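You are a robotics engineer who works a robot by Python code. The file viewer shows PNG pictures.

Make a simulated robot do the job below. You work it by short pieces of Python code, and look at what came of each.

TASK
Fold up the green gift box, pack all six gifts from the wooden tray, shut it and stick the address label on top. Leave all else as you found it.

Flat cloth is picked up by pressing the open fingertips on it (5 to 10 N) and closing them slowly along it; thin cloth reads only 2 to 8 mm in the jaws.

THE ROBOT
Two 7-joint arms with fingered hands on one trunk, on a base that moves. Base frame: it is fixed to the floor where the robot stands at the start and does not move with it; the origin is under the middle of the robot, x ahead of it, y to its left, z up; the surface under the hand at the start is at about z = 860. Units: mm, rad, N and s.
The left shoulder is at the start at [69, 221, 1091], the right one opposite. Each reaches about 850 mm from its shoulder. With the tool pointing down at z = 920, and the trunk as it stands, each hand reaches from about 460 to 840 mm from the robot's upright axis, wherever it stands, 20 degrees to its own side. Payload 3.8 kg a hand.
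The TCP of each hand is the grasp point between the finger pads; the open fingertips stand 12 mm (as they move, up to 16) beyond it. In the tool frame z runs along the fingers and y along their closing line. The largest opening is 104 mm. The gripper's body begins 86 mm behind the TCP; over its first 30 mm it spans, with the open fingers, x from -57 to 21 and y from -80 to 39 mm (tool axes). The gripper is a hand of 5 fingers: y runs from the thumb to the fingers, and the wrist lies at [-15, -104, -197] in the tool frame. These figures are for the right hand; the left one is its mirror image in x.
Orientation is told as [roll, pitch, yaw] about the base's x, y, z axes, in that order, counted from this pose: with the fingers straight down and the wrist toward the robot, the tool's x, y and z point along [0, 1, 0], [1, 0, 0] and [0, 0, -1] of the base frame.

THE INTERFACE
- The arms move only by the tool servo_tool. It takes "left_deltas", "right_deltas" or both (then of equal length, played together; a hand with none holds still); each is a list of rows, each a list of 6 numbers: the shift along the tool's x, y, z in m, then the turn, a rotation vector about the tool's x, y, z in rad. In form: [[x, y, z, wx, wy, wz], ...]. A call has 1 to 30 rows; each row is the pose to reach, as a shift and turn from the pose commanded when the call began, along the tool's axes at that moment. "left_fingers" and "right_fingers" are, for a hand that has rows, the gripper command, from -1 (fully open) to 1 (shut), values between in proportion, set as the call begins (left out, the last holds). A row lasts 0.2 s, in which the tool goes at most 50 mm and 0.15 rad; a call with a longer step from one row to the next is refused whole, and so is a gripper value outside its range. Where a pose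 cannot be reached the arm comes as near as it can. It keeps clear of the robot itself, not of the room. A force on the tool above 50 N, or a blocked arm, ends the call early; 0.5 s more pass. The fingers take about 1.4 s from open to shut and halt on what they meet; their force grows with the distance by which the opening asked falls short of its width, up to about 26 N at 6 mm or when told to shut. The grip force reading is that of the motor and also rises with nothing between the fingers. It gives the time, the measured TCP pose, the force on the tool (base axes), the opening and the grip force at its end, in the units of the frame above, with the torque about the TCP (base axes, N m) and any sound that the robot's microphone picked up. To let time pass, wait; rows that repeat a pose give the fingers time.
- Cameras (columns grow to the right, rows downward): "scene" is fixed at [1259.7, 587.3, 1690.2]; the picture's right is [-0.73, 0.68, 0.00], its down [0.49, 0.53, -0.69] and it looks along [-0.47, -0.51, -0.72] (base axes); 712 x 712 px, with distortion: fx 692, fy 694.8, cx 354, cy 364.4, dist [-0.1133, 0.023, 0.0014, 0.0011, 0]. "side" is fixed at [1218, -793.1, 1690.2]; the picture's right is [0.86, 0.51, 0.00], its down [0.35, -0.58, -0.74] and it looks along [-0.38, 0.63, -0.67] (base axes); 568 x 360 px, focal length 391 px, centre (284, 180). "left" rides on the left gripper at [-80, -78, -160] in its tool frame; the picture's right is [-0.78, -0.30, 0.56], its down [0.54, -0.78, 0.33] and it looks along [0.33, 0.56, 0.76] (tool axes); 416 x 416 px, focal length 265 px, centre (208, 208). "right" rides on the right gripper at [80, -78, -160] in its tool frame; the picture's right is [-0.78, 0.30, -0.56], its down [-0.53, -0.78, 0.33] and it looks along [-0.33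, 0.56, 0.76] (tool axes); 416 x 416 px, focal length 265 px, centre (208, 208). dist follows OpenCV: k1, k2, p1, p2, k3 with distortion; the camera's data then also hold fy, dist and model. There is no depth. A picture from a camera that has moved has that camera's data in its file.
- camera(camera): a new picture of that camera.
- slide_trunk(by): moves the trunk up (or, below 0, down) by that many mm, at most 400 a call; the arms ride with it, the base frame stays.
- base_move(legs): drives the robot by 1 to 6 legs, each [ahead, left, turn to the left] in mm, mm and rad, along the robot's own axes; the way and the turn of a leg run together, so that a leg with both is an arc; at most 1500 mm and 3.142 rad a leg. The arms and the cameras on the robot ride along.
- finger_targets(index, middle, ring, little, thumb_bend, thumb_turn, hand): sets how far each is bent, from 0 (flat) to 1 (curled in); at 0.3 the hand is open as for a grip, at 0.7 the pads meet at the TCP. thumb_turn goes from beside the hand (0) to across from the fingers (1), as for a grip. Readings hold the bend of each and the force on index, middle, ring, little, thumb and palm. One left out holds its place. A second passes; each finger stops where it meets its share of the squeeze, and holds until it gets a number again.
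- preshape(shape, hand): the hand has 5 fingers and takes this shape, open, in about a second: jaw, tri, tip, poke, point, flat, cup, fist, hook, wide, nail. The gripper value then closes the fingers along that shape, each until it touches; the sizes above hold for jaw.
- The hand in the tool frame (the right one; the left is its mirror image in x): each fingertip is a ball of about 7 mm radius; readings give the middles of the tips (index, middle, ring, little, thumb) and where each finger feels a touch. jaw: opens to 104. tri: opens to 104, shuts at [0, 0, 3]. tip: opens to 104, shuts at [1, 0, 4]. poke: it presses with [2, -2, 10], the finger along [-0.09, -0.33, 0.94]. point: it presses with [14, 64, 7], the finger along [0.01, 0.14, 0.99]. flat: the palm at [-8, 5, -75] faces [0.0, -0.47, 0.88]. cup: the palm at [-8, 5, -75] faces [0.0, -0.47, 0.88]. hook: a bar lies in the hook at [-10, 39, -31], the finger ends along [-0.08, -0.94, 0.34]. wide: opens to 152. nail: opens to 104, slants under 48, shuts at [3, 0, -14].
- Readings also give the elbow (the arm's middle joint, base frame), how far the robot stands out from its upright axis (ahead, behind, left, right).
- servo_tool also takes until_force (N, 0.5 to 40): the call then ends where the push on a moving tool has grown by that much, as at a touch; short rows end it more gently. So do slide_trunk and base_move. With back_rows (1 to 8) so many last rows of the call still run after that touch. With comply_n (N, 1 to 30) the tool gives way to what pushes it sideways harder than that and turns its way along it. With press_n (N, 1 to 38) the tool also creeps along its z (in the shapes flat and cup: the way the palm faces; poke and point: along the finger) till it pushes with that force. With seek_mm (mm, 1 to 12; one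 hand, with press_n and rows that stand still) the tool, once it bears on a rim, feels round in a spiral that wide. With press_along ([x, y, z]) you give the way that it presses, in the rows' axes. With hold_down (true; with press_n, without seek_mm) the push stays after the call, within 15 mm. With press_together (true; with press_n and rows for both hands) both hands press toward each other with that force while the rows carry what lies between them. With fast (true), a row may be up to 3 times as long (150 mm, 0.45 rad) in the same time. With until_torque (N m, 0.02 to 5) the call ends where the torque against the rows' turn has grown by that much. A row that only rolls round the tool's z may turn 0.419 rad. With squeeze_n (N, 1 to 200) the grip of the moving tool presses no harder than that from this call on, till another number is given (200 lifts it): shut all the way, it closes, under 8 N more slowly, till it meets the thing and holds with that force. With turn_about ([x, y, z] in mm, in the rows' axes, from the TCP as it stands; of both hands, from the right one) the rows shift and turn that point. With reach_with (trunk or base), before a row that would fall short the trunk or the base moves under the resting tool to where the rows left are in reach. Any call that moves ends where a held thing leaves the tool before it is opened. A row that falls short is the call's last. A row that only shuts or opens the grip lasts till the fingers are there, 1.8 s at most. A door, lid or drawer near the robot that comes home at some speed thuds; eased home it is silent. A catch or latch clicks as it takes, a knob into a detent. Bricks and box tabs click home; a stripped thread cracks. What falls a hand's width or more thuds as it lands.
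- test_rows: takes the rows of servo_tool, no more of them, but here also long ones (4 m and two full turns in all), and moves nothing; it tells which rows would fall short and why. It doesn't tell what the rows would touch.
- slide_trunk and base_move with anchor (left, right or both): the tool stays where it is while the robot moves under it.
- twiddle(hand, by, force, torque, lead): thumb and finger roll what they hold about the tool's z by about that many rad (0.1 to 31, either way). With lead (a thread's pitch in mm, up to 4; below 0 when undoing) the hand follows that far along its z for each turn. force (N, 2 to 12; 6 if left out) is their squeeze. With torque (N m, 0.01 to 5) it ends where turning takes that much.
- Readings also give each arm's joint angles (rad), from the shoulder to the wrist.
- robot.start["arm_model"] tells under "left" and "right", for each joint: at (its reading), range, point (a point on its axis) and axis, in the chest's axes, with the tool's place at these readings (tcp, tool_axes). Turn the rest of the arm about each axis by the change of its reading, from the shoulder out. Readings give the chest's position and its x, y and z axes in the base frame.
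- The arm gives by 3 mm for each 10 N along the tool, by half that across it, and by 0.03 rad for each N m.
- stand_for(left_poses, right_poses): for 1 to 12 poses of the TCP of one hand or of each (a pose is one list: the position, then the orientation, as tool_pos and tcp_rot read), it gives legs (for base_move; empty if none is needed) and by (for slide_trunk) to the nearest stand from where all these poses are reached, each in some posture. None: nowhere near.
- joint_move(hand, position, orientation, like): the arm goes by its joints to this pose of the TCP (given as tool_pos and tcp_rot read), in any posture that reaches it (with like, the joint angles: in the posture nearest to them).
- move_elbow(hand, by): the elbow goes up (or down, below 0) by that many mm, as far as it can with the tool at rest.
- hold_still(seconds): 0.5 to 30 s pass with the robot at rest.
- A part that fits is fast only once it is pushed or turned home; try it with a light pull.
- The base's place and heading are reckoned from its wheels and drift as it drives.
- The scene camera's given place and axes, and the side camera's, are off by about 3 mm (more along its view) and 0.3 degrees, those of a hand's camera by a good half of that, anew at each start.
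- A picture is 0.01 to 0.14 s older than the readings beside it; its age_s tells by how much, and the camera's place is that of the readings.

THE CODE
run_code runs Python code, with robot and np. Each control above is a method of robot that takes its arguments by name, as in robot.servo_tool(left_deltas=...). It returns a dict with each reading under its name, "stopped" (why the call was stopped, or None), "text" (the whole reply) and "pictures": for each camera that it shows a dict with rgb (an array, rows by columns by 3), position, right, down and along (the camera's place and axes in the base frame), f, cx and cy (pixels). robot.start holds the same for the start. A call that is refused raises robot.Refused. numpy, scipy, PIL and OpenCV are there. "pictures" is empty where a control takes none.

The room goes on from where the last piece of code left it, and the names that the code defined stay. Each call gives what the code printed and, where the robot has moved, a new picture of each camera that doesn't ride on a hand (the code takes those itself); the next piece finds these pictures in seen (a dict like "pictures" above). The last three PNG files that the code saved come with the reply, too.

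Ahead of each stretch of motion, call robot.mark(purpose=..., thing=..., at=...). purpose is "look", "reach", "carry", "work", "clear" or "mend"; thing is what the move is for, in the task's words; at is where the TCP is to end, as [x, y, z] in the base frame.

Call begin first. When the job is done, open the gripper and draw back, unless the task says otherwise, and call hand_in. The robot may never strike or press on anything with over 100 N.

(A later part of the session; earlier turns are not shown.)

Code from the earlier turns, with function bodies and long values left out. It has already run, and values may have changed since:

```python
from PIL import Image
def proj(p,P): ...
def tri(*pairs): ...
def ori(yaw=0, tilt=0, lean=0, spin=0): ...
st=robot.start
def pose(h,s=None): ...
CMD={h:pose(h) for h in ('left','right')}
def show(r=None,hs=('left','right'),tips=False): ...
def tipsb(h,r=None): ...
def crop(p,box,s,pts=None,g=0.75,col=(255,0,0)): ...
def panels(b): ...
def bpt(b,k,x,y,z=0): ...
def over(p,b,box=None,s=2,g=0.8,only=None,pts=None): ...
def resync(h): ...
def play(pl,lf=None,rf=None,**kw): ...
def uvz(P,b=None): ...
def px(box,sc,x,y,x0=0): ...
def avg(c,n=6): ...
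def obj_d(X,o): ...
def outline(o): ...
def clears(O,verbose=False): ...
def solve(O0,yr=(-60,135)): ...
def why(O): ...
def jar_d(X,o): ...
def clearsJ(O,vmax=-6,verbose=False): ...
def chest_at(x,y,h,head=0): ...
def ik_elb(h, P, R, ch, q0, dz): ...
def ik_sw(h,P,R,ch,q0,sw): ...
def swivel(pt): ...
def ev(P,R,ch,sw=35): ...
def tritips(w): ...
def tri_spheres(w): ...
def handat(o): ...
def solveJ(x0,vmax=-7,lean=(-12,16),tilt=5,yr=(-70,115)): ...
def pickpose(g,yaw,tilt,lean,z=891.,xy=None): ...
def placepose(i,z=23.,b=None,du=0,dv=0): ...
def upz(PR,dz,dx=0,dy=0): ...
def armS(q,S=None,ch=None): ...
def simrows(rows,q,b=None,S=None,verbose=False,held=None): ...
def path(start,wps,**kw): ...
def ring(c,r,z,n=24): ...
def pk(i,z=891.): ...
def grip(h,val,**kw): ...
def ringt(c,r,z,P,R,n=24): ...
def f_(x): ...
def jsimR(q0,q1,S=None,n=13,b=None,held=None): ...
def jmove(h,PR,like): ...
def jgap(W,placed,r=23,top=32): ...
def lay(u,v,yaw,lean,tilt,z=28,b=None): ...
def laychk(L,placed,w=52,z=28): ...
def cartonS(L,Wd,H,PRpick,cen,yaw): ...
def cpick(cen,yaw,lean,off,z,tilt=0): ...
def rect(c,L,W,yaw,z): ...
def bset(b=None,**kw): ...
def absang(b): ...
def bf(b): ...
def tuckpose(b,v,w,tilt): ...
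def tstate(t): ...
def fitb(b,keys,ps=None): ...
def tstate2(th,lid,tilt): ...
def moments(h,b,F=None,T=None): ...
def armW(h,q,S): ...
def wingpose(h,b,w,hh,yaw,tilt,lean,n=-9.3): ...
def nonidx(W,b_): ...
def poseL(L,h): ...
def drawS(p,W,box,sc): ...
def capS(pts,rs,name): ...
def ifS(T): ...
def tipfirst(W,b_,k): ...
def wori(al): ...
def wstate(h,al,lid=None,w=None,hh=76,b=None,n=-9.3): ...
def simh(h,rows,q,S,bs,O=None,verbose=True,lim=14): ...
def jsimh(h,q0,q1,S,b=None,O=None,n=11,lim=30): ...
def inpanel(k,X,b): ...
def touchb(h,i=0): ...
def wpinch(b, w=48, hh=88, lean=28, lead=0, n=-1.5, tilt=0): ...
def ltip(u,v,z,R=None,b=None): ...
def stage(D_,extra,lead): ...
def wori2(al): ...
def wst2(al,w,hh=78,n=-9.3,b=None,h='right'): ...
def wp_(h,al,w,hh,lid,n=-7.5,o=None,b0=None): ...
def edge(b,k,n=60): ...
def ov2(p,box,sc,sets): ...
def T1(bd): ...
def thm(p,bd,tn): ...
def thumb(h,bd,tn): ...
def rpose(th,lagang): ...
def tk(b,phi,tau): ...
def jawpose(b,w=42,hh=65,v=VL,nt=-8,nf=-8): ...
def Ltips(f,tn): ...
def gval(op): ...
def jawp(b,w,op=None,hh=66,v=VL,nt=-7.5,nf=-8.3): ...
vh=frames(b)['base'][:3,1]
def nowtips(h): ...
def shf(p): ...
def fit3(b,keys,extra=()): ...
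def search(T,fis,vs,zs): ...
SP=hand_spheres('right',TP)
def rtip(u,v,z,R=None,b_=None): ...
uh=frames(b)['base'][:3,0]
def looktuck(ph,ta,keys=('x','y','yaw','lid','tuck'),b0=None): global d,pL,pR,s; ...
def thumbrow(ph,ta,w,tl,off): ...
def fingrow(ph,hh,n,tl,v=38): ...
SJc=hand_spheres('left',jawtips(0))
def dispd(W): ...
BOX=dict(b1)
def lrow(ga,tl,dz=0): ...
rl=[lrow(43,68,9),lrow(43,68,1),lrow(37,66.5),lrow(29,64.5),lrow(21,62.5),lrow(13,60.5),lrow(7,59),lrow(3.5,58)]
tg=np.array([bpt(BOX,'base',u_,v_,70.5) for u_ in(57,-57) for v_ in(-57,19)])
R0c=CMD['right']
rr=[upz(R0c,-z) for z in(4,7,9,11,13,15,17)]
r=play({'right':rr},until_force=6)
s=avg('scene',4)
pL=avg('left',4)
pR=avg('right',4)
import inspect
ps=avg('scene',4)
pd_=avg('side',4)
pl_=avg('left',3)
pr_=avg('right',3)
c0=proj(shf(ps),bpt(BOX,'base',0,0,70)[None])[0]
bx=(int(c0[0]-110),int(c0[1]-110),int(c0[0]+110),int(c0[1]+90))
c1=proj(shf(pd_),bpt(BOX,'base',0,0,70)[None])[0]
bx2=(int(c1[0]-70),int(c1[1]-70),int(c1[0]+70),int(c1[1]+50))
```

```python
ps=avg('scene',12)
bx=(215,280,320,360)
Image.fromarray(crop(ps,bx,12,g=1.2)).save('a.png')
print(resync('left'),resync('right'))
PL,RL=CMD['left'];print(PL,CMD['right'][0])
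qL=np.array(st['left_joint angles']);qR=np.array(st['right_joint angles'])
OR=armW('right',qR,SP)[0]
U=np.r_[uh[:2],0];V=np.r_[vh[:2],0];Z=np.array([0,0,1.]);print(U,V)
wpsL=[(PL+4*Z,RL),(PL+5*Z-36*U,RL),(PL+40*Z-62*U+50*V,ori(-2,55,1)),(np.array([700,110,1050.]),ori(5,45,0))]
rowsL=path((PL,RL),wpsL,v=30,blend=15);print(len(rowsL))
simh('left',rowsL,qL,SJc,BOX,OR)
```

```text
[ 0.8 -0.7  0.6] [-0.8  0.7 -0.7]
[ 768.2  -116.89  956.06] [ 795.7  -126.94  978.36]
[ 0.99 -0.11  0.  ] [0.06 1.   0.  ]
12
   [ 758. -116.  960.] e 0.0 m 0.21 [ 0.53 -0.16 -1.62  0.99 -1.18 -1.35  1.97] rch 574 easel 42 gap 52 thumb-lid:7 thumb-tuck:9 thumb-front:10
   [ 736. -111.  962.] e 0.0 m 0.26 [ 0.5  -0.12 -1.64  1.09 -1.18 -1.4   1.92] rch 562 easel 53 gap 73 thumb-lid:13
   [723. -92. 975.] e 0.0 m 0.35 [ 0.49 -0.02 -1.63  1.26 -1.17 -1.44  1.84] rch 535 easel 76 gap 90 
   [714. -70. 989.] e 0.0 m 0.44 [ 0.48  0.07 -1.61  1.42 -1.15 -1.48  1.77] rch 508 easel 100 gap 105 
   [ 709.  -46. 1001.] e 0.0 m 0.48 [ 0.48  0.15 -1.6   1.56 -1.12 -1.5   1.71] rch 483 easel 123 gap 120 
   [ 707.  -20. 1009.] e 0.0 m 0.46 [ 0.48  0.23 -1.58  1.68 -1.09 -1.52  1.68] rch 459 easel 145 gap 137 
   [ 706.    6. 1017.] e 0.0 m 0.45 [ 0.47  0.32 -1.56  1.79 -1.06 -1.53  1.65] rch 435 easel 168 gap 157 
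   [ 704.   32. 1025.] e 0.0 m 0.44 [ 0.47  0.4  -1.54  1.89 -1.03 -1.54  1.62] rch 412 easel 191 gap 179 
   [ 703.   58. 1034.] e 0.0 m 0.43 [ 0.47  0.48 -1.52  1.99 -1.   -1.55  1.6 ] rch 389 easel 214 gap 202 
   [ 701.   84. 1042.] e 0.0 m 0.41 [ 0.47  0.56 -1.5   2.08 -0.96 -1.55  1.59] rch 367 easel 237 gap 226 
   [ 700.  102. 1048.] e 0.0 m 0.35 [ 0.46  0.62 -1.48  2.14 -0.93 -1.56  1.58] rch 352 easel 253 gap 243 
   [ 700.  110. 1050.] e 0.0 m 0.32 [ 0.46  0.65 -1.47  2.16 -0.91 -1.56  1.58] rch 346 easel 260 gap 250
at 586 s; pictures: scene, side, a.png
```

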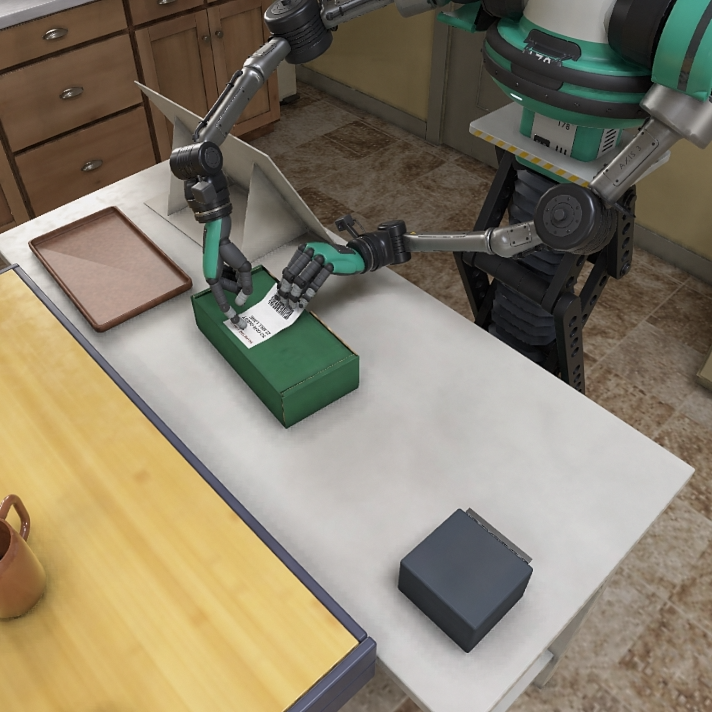

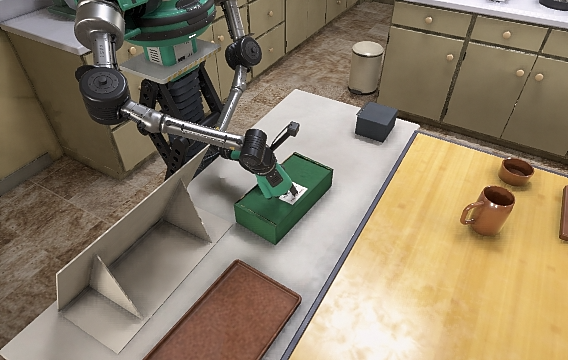

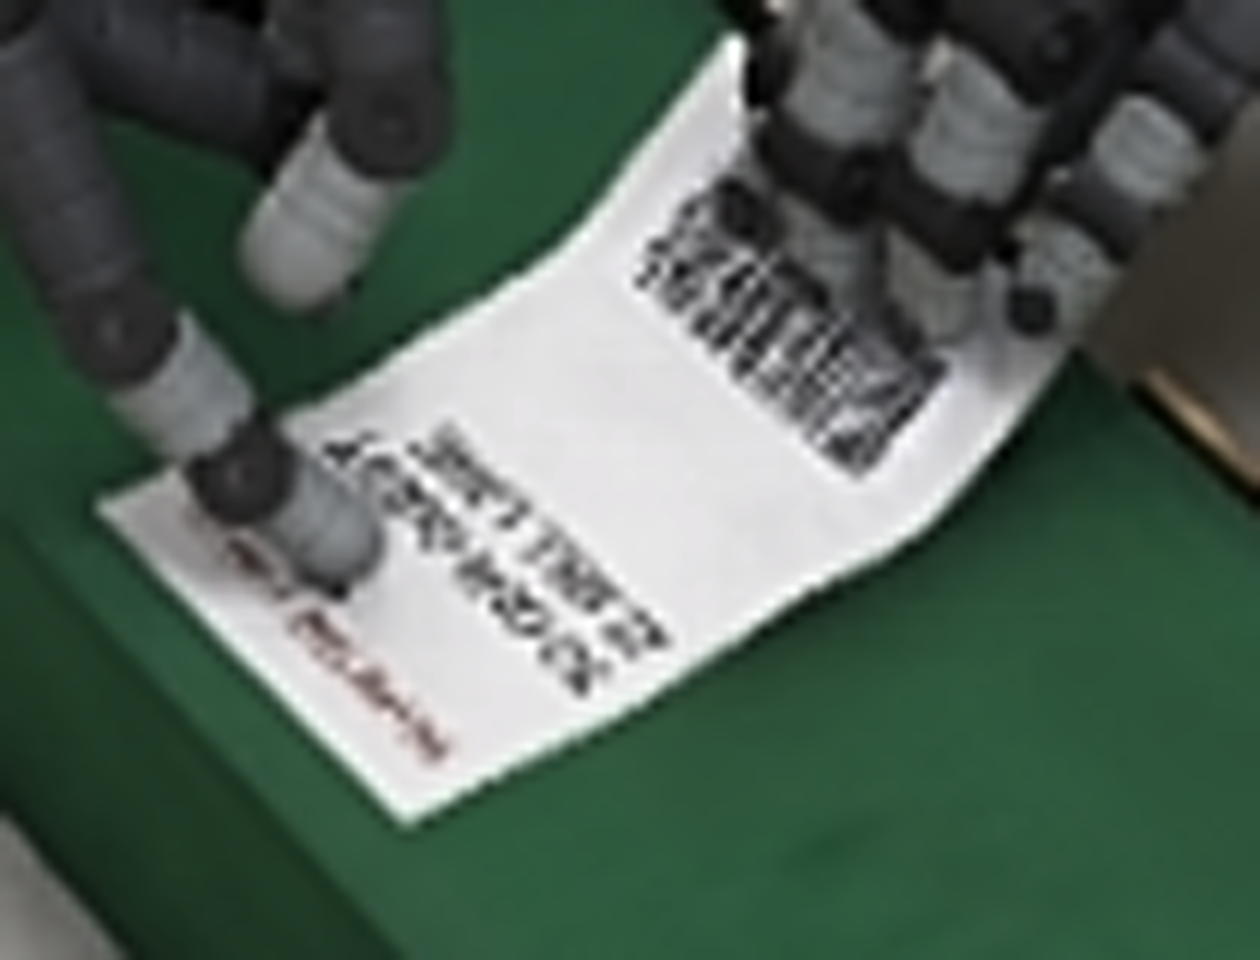

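```python
a_=np.radians(BOX['yaw']);U=np.array([np.cos(a_),np.sin(a_),0]);V=np.array([-np.sin(a_),np.cos(a_),0])
PL,RL=CMD['left'];PR_,RR_=CMD['right']
rowsL=[(PL+dz*Z-du*U+dv*V,RL) for dz,du,dv in[(1,0,0),(2.5,0,0),(4,0.5,0),(4.5,5,0),(5,14,0),(5,26,1),(7,38,4),(13,47,12),(20,52,22)]]
rowsR=[(PR_-Z*dz,RR_) for dz in[.8,1.6,1.8,1.8,1.8,1.8,1.8,1.8,1.8]]
robot.mark(purpose='clear',thing='address label',at=rowsL[-1][0].round().tolist())
r=play({'left':rowsL,'right':rowsR},lf=gval(12));show(r)
print(uvz(tipsb('left')));print(uvz(tipsb('right'))[0])
ps=avg('scene',6);pl_=avg('left',2);pr_=avg('right',2)
Image.fromarray(crop(ps,(185,245,375,435),5,g=1.0)).save('a.png')
Image.fromarray(np.hstack([crop(pl_,(0,0,416,416),2),crop(pr_,(0,0,416,416),2)])).save('c.png')
```

```text
t 589.2 stopped None | sound []
  left pos [718.5, -88.3, 975.4] rot [0.039, -1.016, -0.116] F [0.5, 0.2, 0.4] w 11.7 ff [0.1, 0.0, 0.0, 0.0, 0.0, 0.1] q [ 0.48  0.   -1.63  1.28 -1.2  -1.44  1.85] elb [ 459.  252. 1109.]
  right pos [795.9, -125.8, 979.4] rot [0.554, 0.742, -0.125] F [-2.6, -0.1, 7.8] w 0.0 ff [7.9, 0.0, 0.1, 0.0, 0.0, 0.0] q [ 1.02  0.82 -1.32  1.27  1.67 -1.12  0.79] elb [ 517. -357. 1260.]
[[-84.5  -1.4 119.7]
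 [-83.6  14.9 121. ]
 [-86.4  31.3 123.4]
 [-96.   45.4 131.6]
 [-97.5   4.2  99. ]]
[ 38.3 -15.8  80.5]
at 589 s; pictures: scene, side, a.png, c.png
```

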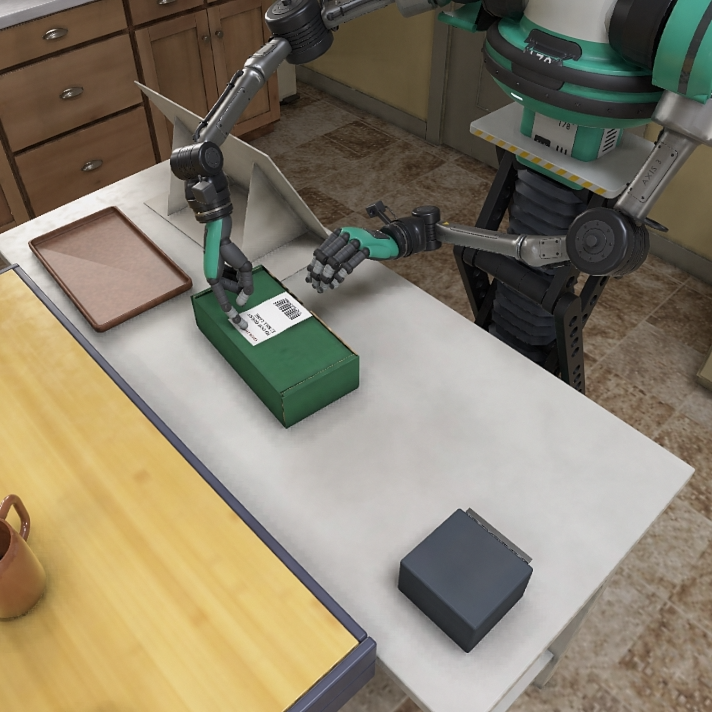

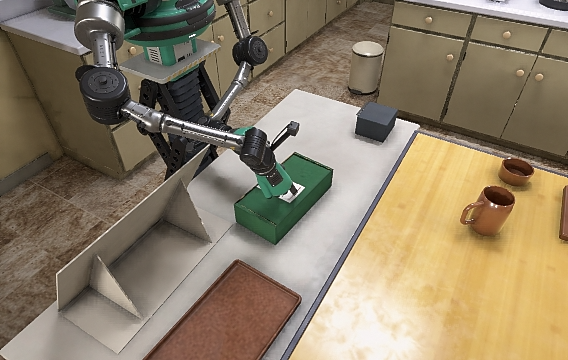

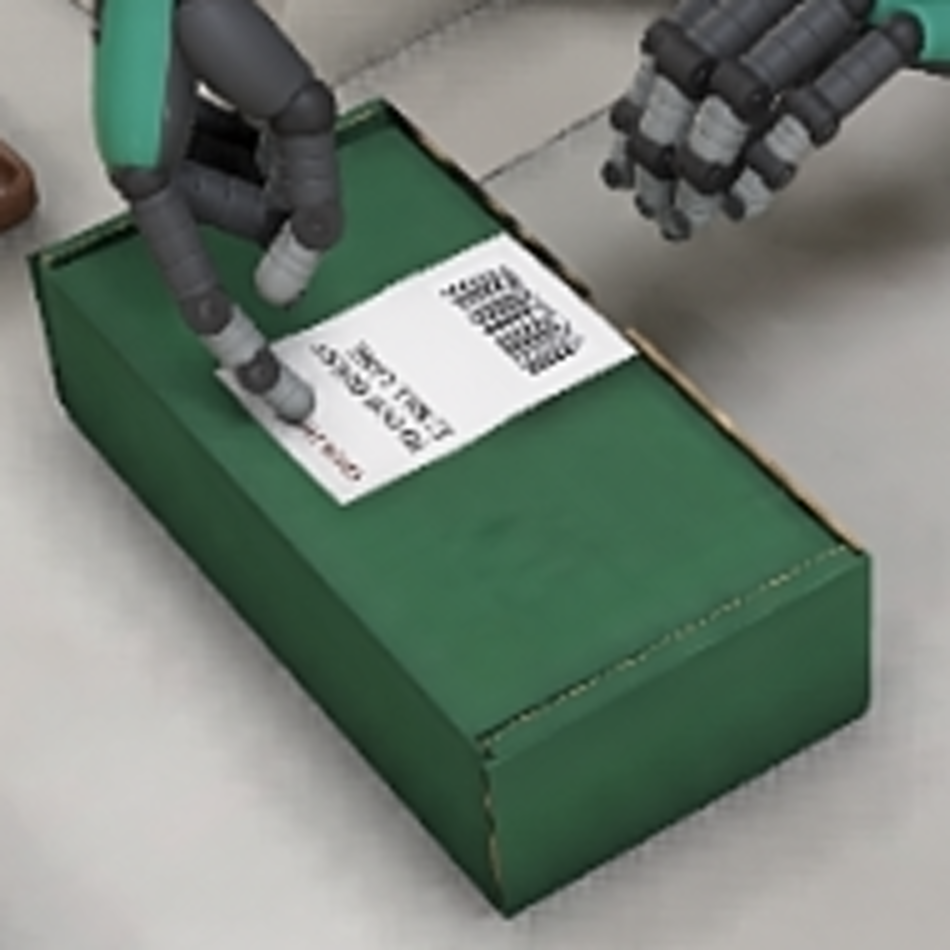

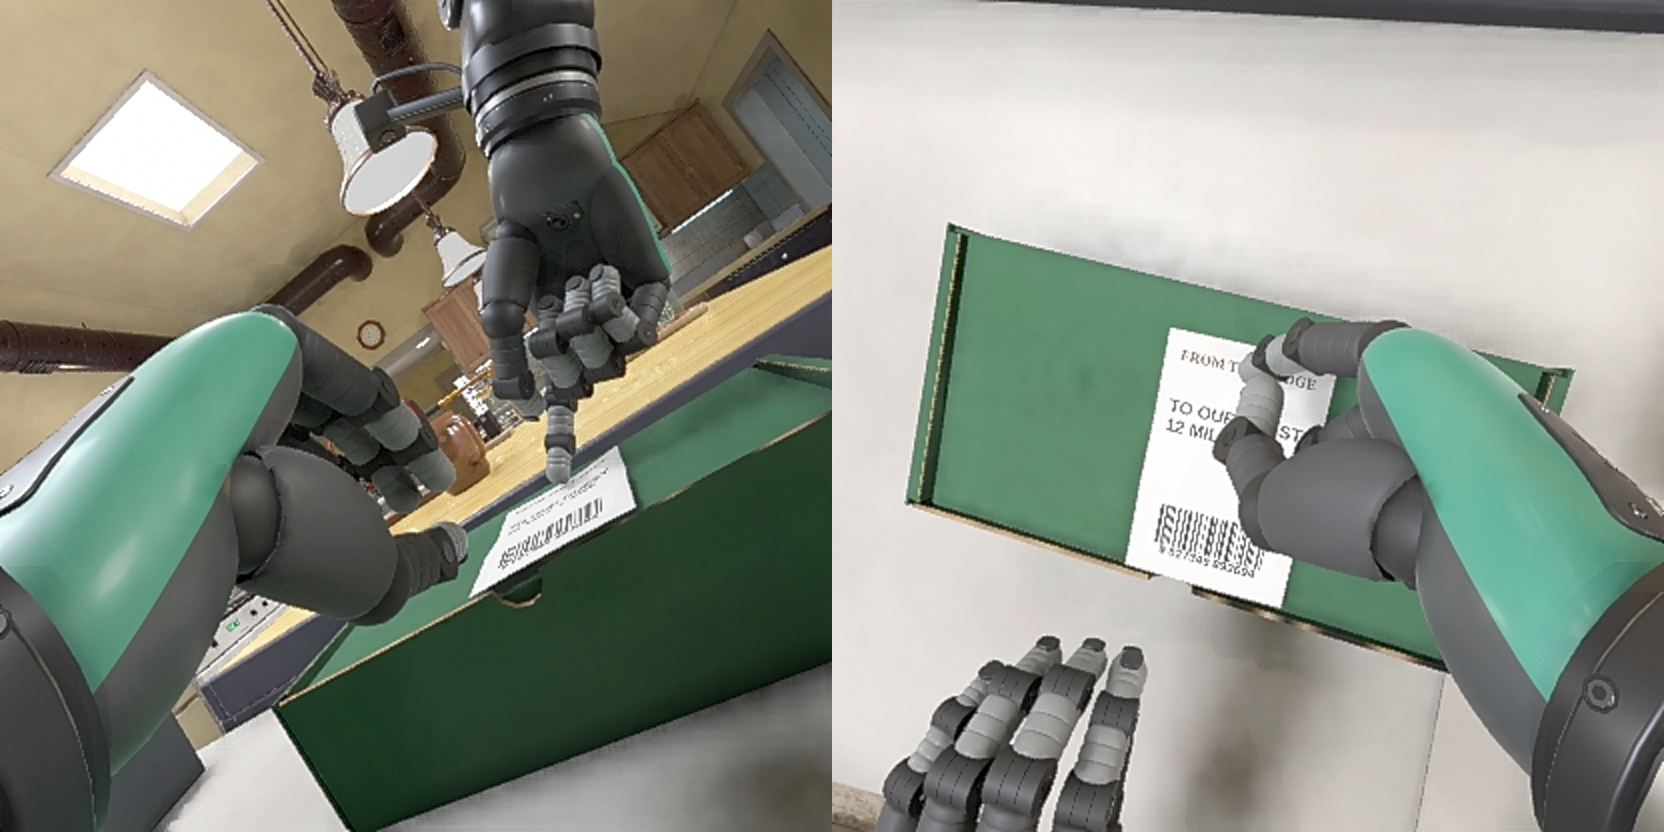

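```python
ps=avg('scene',12);pl_=avg('left',6);pr_=avg('right',6);pd_=avg('side',8)
b1=(215,280,325,360);b2=(150,150,250,320);b3=(220,210,340,320)
Image.fromarray(crop(ps,b1,12,g=1.0)).save('a.png')
Image.fromarray(crop(pr_,(130,150,270,320),7,g=1.0)).save('b.png')
Image.fromarray(crop(pl_,b3,10,g=0.7)).save('c.png')
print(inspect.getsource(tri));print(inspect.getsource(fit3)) 
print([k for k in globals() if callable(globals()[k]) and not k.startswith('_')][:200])
```

```text
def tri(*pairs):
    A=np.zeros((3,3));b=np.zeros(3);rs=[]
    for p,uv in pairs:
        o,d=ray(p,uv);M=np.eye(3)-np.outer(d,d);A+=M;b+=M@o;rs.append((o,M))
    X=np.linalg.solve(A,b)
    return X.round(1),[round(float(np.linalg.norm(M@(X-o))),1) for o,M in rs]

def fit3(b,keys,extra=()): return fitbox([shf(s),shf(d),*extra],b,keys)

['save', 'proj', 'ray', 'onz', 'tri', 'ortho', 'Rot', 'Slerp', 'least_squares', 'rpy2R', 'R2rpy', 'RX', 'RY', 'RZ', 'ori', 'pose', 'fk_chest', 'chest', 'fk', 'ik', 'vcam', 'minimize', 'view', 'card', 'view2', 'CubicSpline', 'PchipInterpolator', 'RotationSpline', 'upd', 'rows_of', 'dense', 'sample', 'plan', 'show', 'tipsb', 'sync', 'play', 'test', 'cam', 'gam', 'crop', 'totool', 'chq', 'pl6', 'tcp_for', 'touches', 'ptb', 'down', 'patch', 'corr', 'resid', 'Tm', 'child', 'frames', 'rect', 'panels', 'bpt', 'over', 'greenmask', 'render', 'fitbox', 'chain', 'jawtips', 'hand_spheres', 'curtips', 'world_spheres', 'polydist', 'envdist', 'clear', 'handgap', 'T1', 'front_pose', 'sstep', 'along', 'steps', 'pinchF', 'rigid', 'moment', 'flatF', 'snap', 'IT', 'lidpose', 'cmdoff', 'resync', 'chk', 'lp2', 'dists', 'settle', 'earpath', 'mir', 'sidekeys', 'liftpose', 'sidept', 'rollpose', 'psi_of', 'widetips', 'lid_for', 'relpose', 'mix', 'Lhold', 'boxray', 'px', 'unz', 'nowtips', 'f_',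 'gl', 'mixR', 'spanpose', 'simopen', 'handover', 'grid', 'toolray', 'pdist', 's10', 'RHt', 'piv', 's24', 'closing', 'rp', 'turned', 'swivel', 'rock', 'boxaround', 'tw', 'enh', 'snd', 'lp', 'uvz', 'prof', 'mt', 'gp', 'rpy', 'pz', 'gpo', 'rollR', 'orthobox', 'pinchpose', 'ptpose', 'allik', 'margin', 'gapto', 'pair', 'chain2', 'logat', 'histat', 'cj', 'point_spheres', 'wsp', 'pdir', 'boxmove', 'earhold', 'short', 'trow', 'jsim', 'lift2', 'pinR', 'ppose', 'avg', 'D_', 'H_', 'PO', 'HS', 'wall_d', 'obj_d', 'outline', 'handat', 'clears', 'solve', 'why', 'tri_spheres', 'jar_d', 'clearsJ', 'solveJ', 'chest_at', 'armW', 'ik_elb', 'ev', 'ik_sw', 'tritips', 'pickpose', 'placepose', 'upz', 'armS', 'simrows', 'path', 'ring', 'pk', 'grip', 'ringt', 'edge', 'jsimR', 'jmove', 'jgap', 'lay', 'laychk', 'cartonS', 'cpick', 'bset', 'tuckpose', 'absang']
at 589 s; pictures: a.png, b.png, c.png
```

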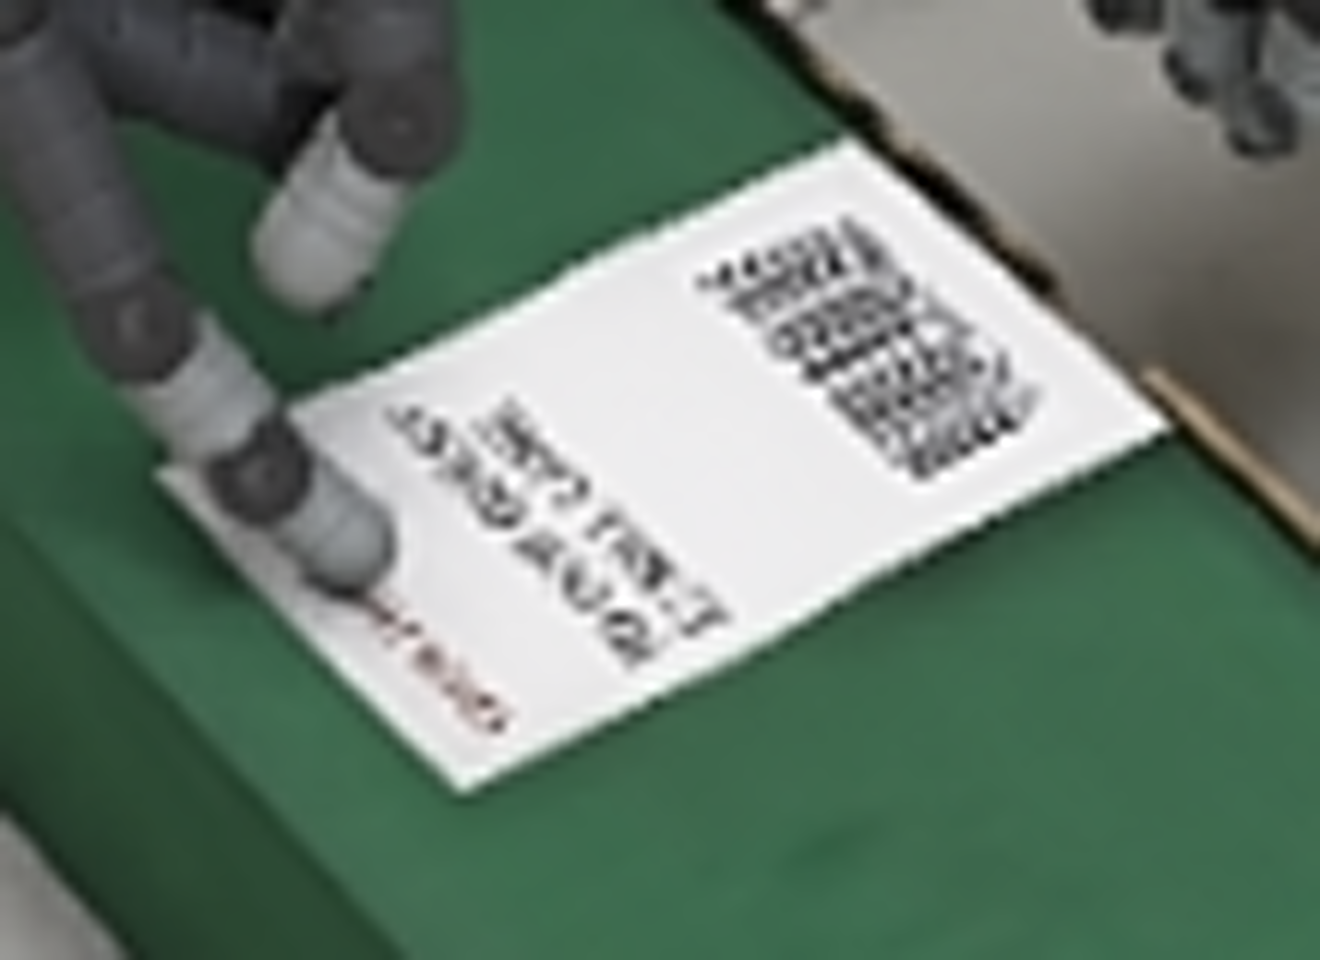

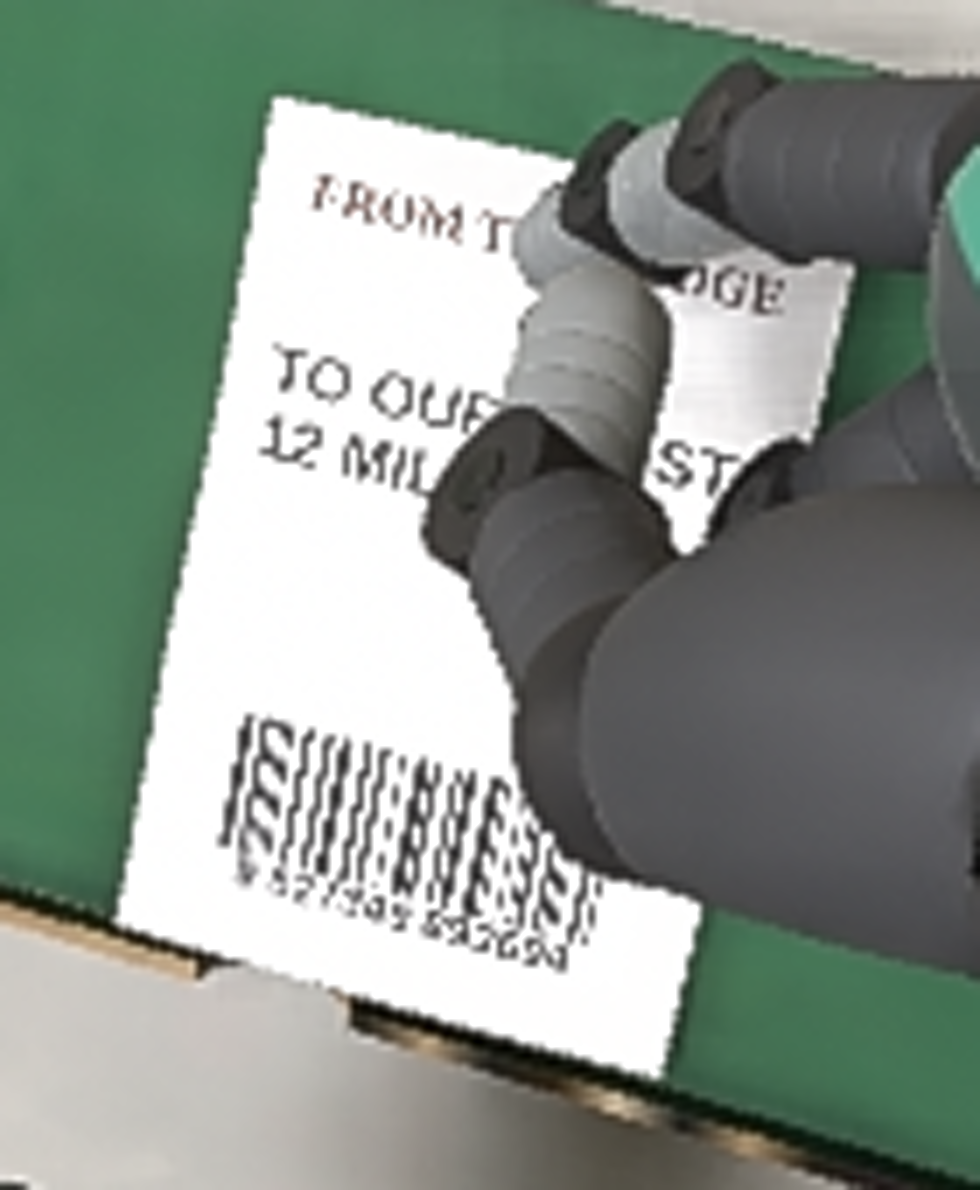

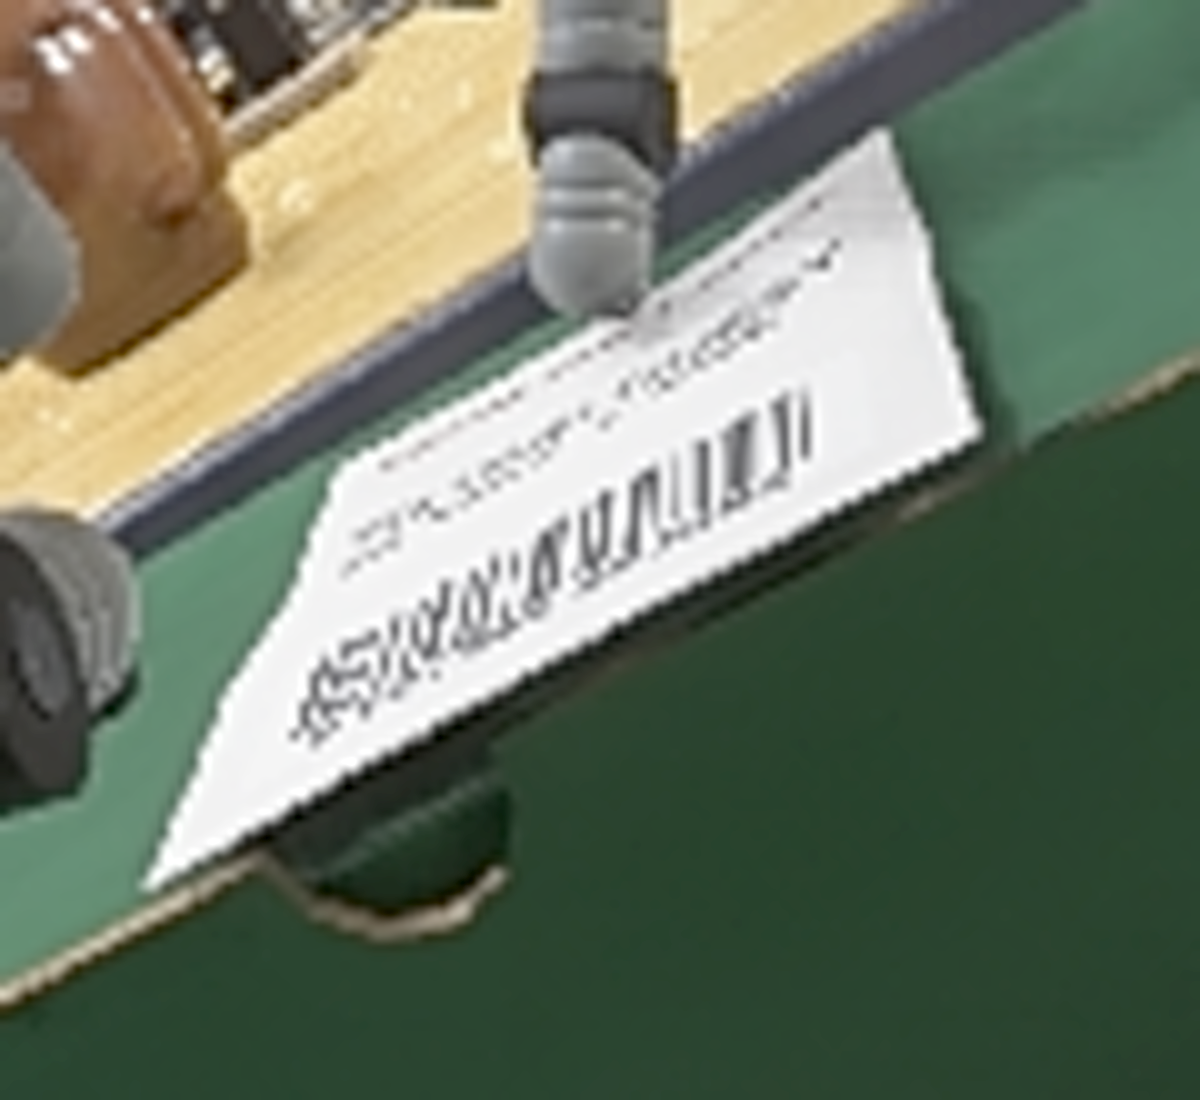

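```python
S_=shf(ps);bR=(130,150,270,320)
C={'farL':[(S_,px(b1,12,462,797)),(pr_,px(bR,7,275,95)),(pl_,px(b3,10,338,462))],
'frL':[(S_,px(b1,12,1172,428)),(pr_,px(bR,7,113,925)),(pl_,px(b3,10,143,890))],
'frR':[(S_,px(b1,12,848,137)),(pr_,px(bR,7,660,1078)),(pl_,px(b3,10,980,433))],
'farR':[(S_,px(b1,12,157,472)),(pl_,px(b3,10,885,125))]}
for k,v in C.items():
    X,e=tri(*v);print(k,uvz(X),e, 'hand cams only',uvz(tri(*v[1:])[0]) if len(v)>2 else '')
Image.fromarray(over(S_,BOX,(185,245,375,435),6,only=['lid','front','back'])).save('a.png')
Image.fromarray(over(pr_,BOX,(20,90,400,360),3,only=['lid','front','back'])).save('b.png')
Image.fromarray(over(pl_,BOX,(120,160,416,416),4,only=['lid','front','back'])).save('c.png')
print(panels(BOX).keys()); print(uvz(panels(BOX)['lid']),uvz(panels(BOX)['front']))
print(st['right_touch'],uvz(touchb('right')))
```

```text
farL [[48.  25.4 72.1]] [0.7, 0.1, 0.8] hand cams only [[48.  25.  72.6]]
frL [[-66.   23.7  70.5]] [0.3, 0.3, 0.3] hand cams only [[-66.   23.8  70.3]]
frR [[-64.6 -53.4  70.3]] [0.5, 1.0, 0.7] hand cams only [[-64.6 -53.3  70. ]]
farR [[ 48.4 -51.9  73.2]] [0.8, 0.8] hand cams only 
dict_keys(['base', 'front', 'back', 'lid', 'tuck', 'fl', 'fr', 'bl', 'br', 'wl', 'wr', 'ol', 'or', 'sl', 'sr', 'il', 'ir'])
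[[  67.  -129.5   71. ]
 [ -66.  -129.5   71. ]
 [ -66.   129.5   71. ]
 [  67.   129.5   71. ]] [[ -69.5  137.     0. ]
 [ -66.4  137.    70.4]
 [ -66.4   11.    70.4]
 [ -66.8    7.    62.9]
 [ -66.9   -0.    60.4]
 [ -66.8   -7.    62.9]
 [ -66.4  -11.    70.4]
 [ -66.4 -137.    70.4]
 [ -69.5 -137.     0. ]]
[[10.0, 68.9, 4.3], None, None, None, None] [[ 39.6 -17.3  71. ]]
at 589 s; pictures: a.png, b.png, c.png
```

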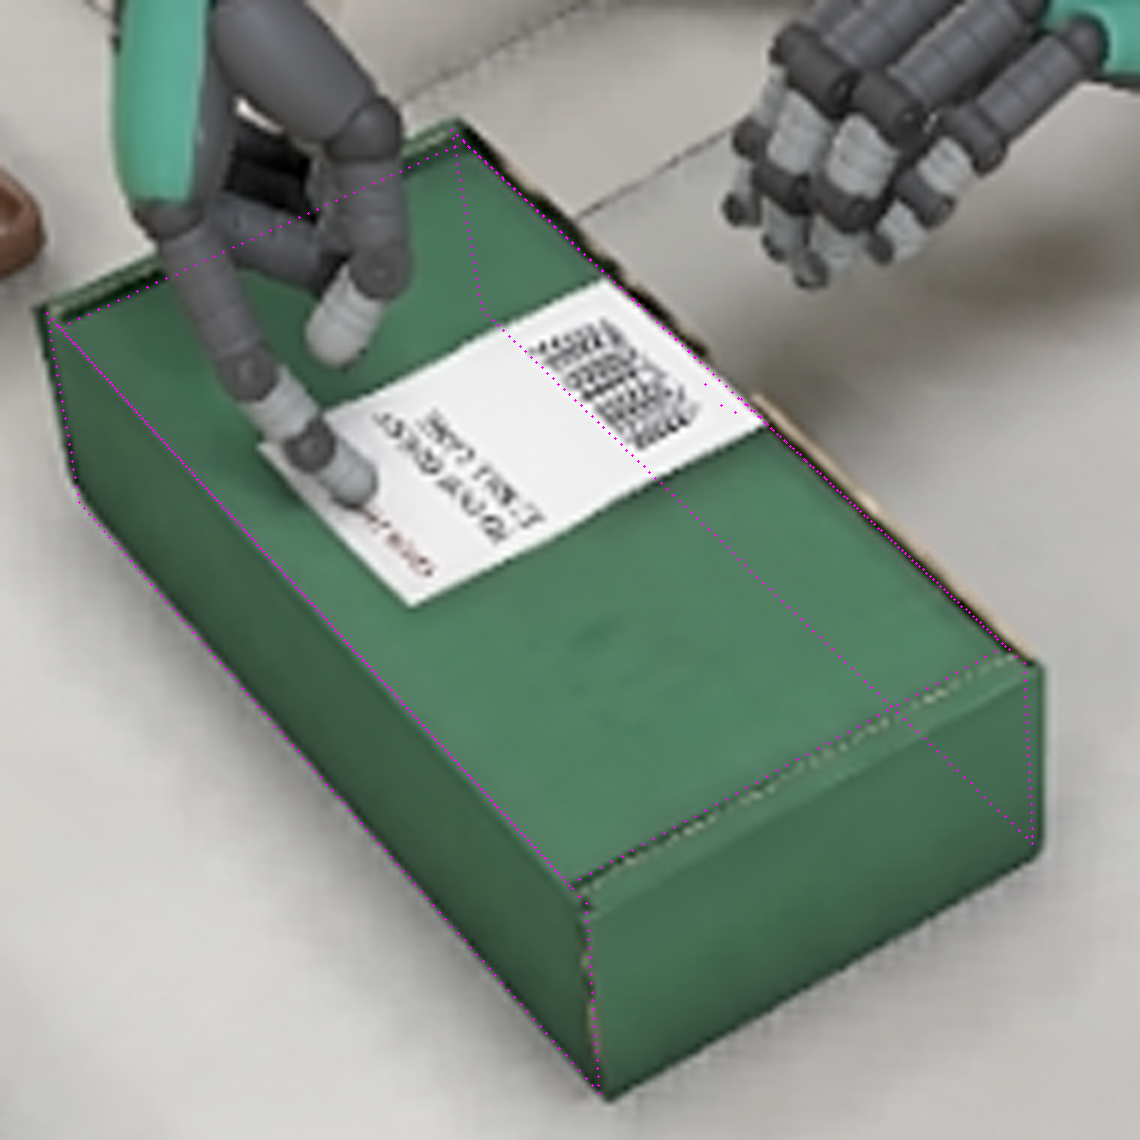

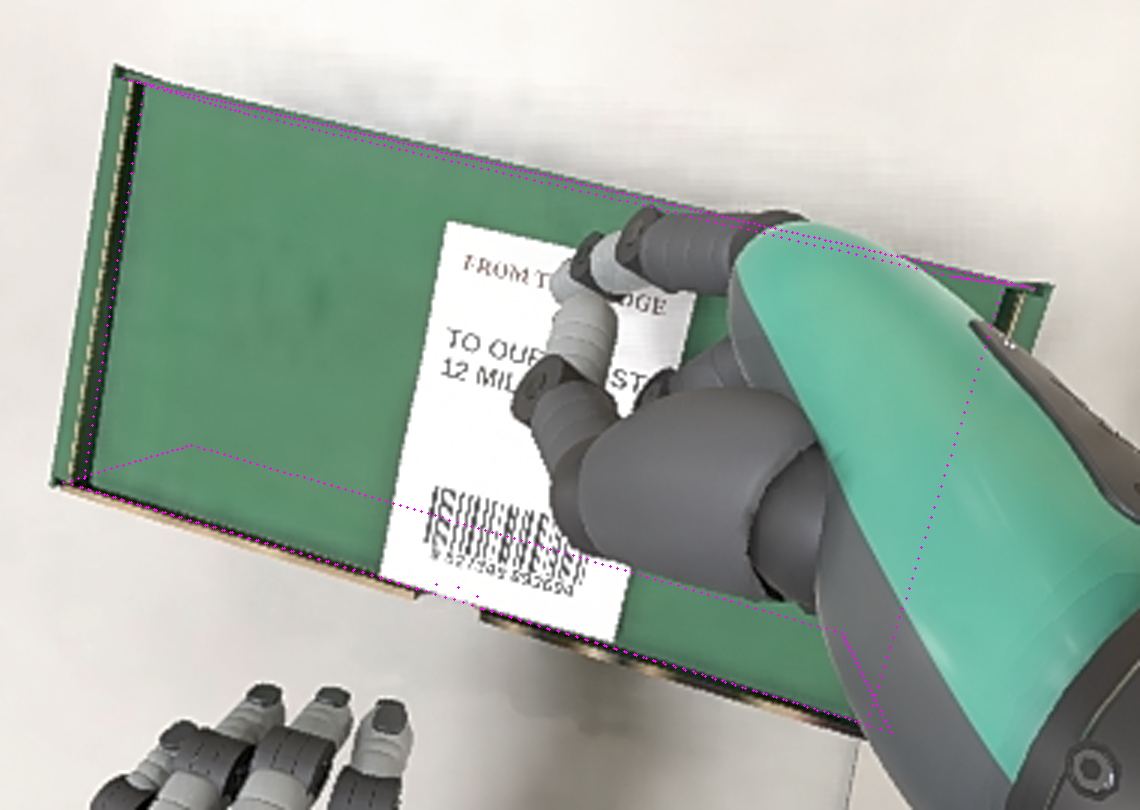

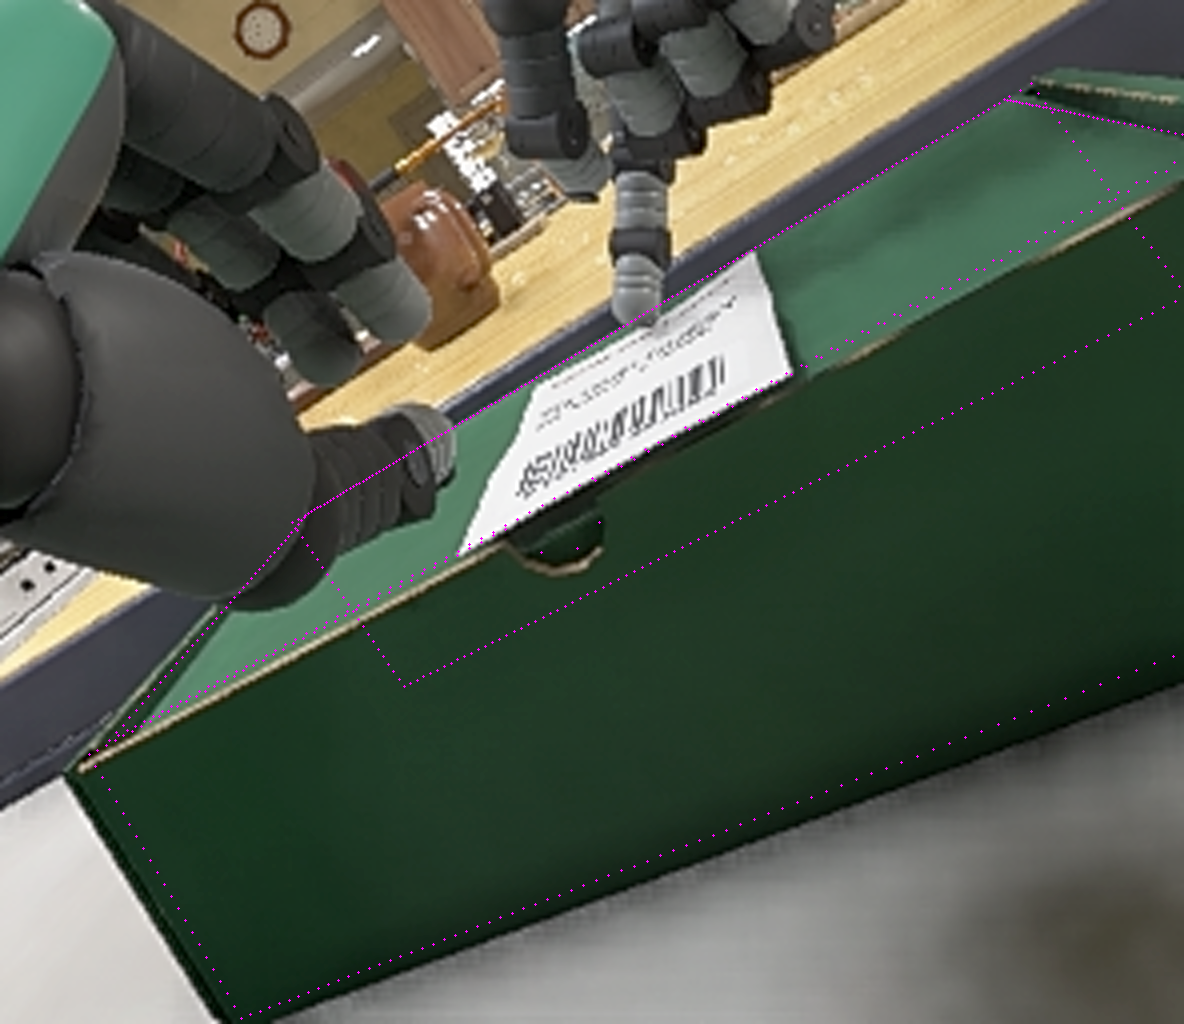

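```python
ps0,pl0,pr0=ps,pl_,pr_
PR_,RR_=CMD['right']
rowsR=[(PR_+Z*dz+U*du,RR_) for dz,du in[(.6,.5),(1.0,2),(1.1,4),(1.15,6),(1.2,7.5)]]
robot.mark(purpose='mend',thing='address label',at=rowsR[-1][0].round().tolist())
r=play({'right':rowsR});show(r,hs=('right',))
print(uvz(tipsb('right'))[0],uvz(touchb('right')) if st['right_touch'][0] else None)
ps=avg('scene',8);pl_=avg('left',4);pr_=avg('right',4)
Image.fromarray(np.vstack([crop(ps0,b1,8,g=1.0),crop(ps,b1,8,g=1.0)])).save('a.png')
Image.fromarray(np.hstack([crop(pl0,b3,7,g=0.7),crop(pl_,b3,7,g=0.7)])).save('c.png')
```

```text
t 590.6 stopped None | sound []
  right pos [801.7, -126.3, 979.9] rot [0.551, 0.748, -0.124] F [-2.8, 1.1, 6.6] w 96.0 ff [6.7, 0.1, 0.0, 0.1, 0.0, 0.0] q [ 1.03  0.79 -1.31  1.24  1.68 -1.13  0.78] elb [ 523. -353. 1258.]
[ 44.9 -16.8  79.1] [[ 44.3 -17.5  69.9]]
at 591 s; pictures: scene, side, a.png, c.png
```

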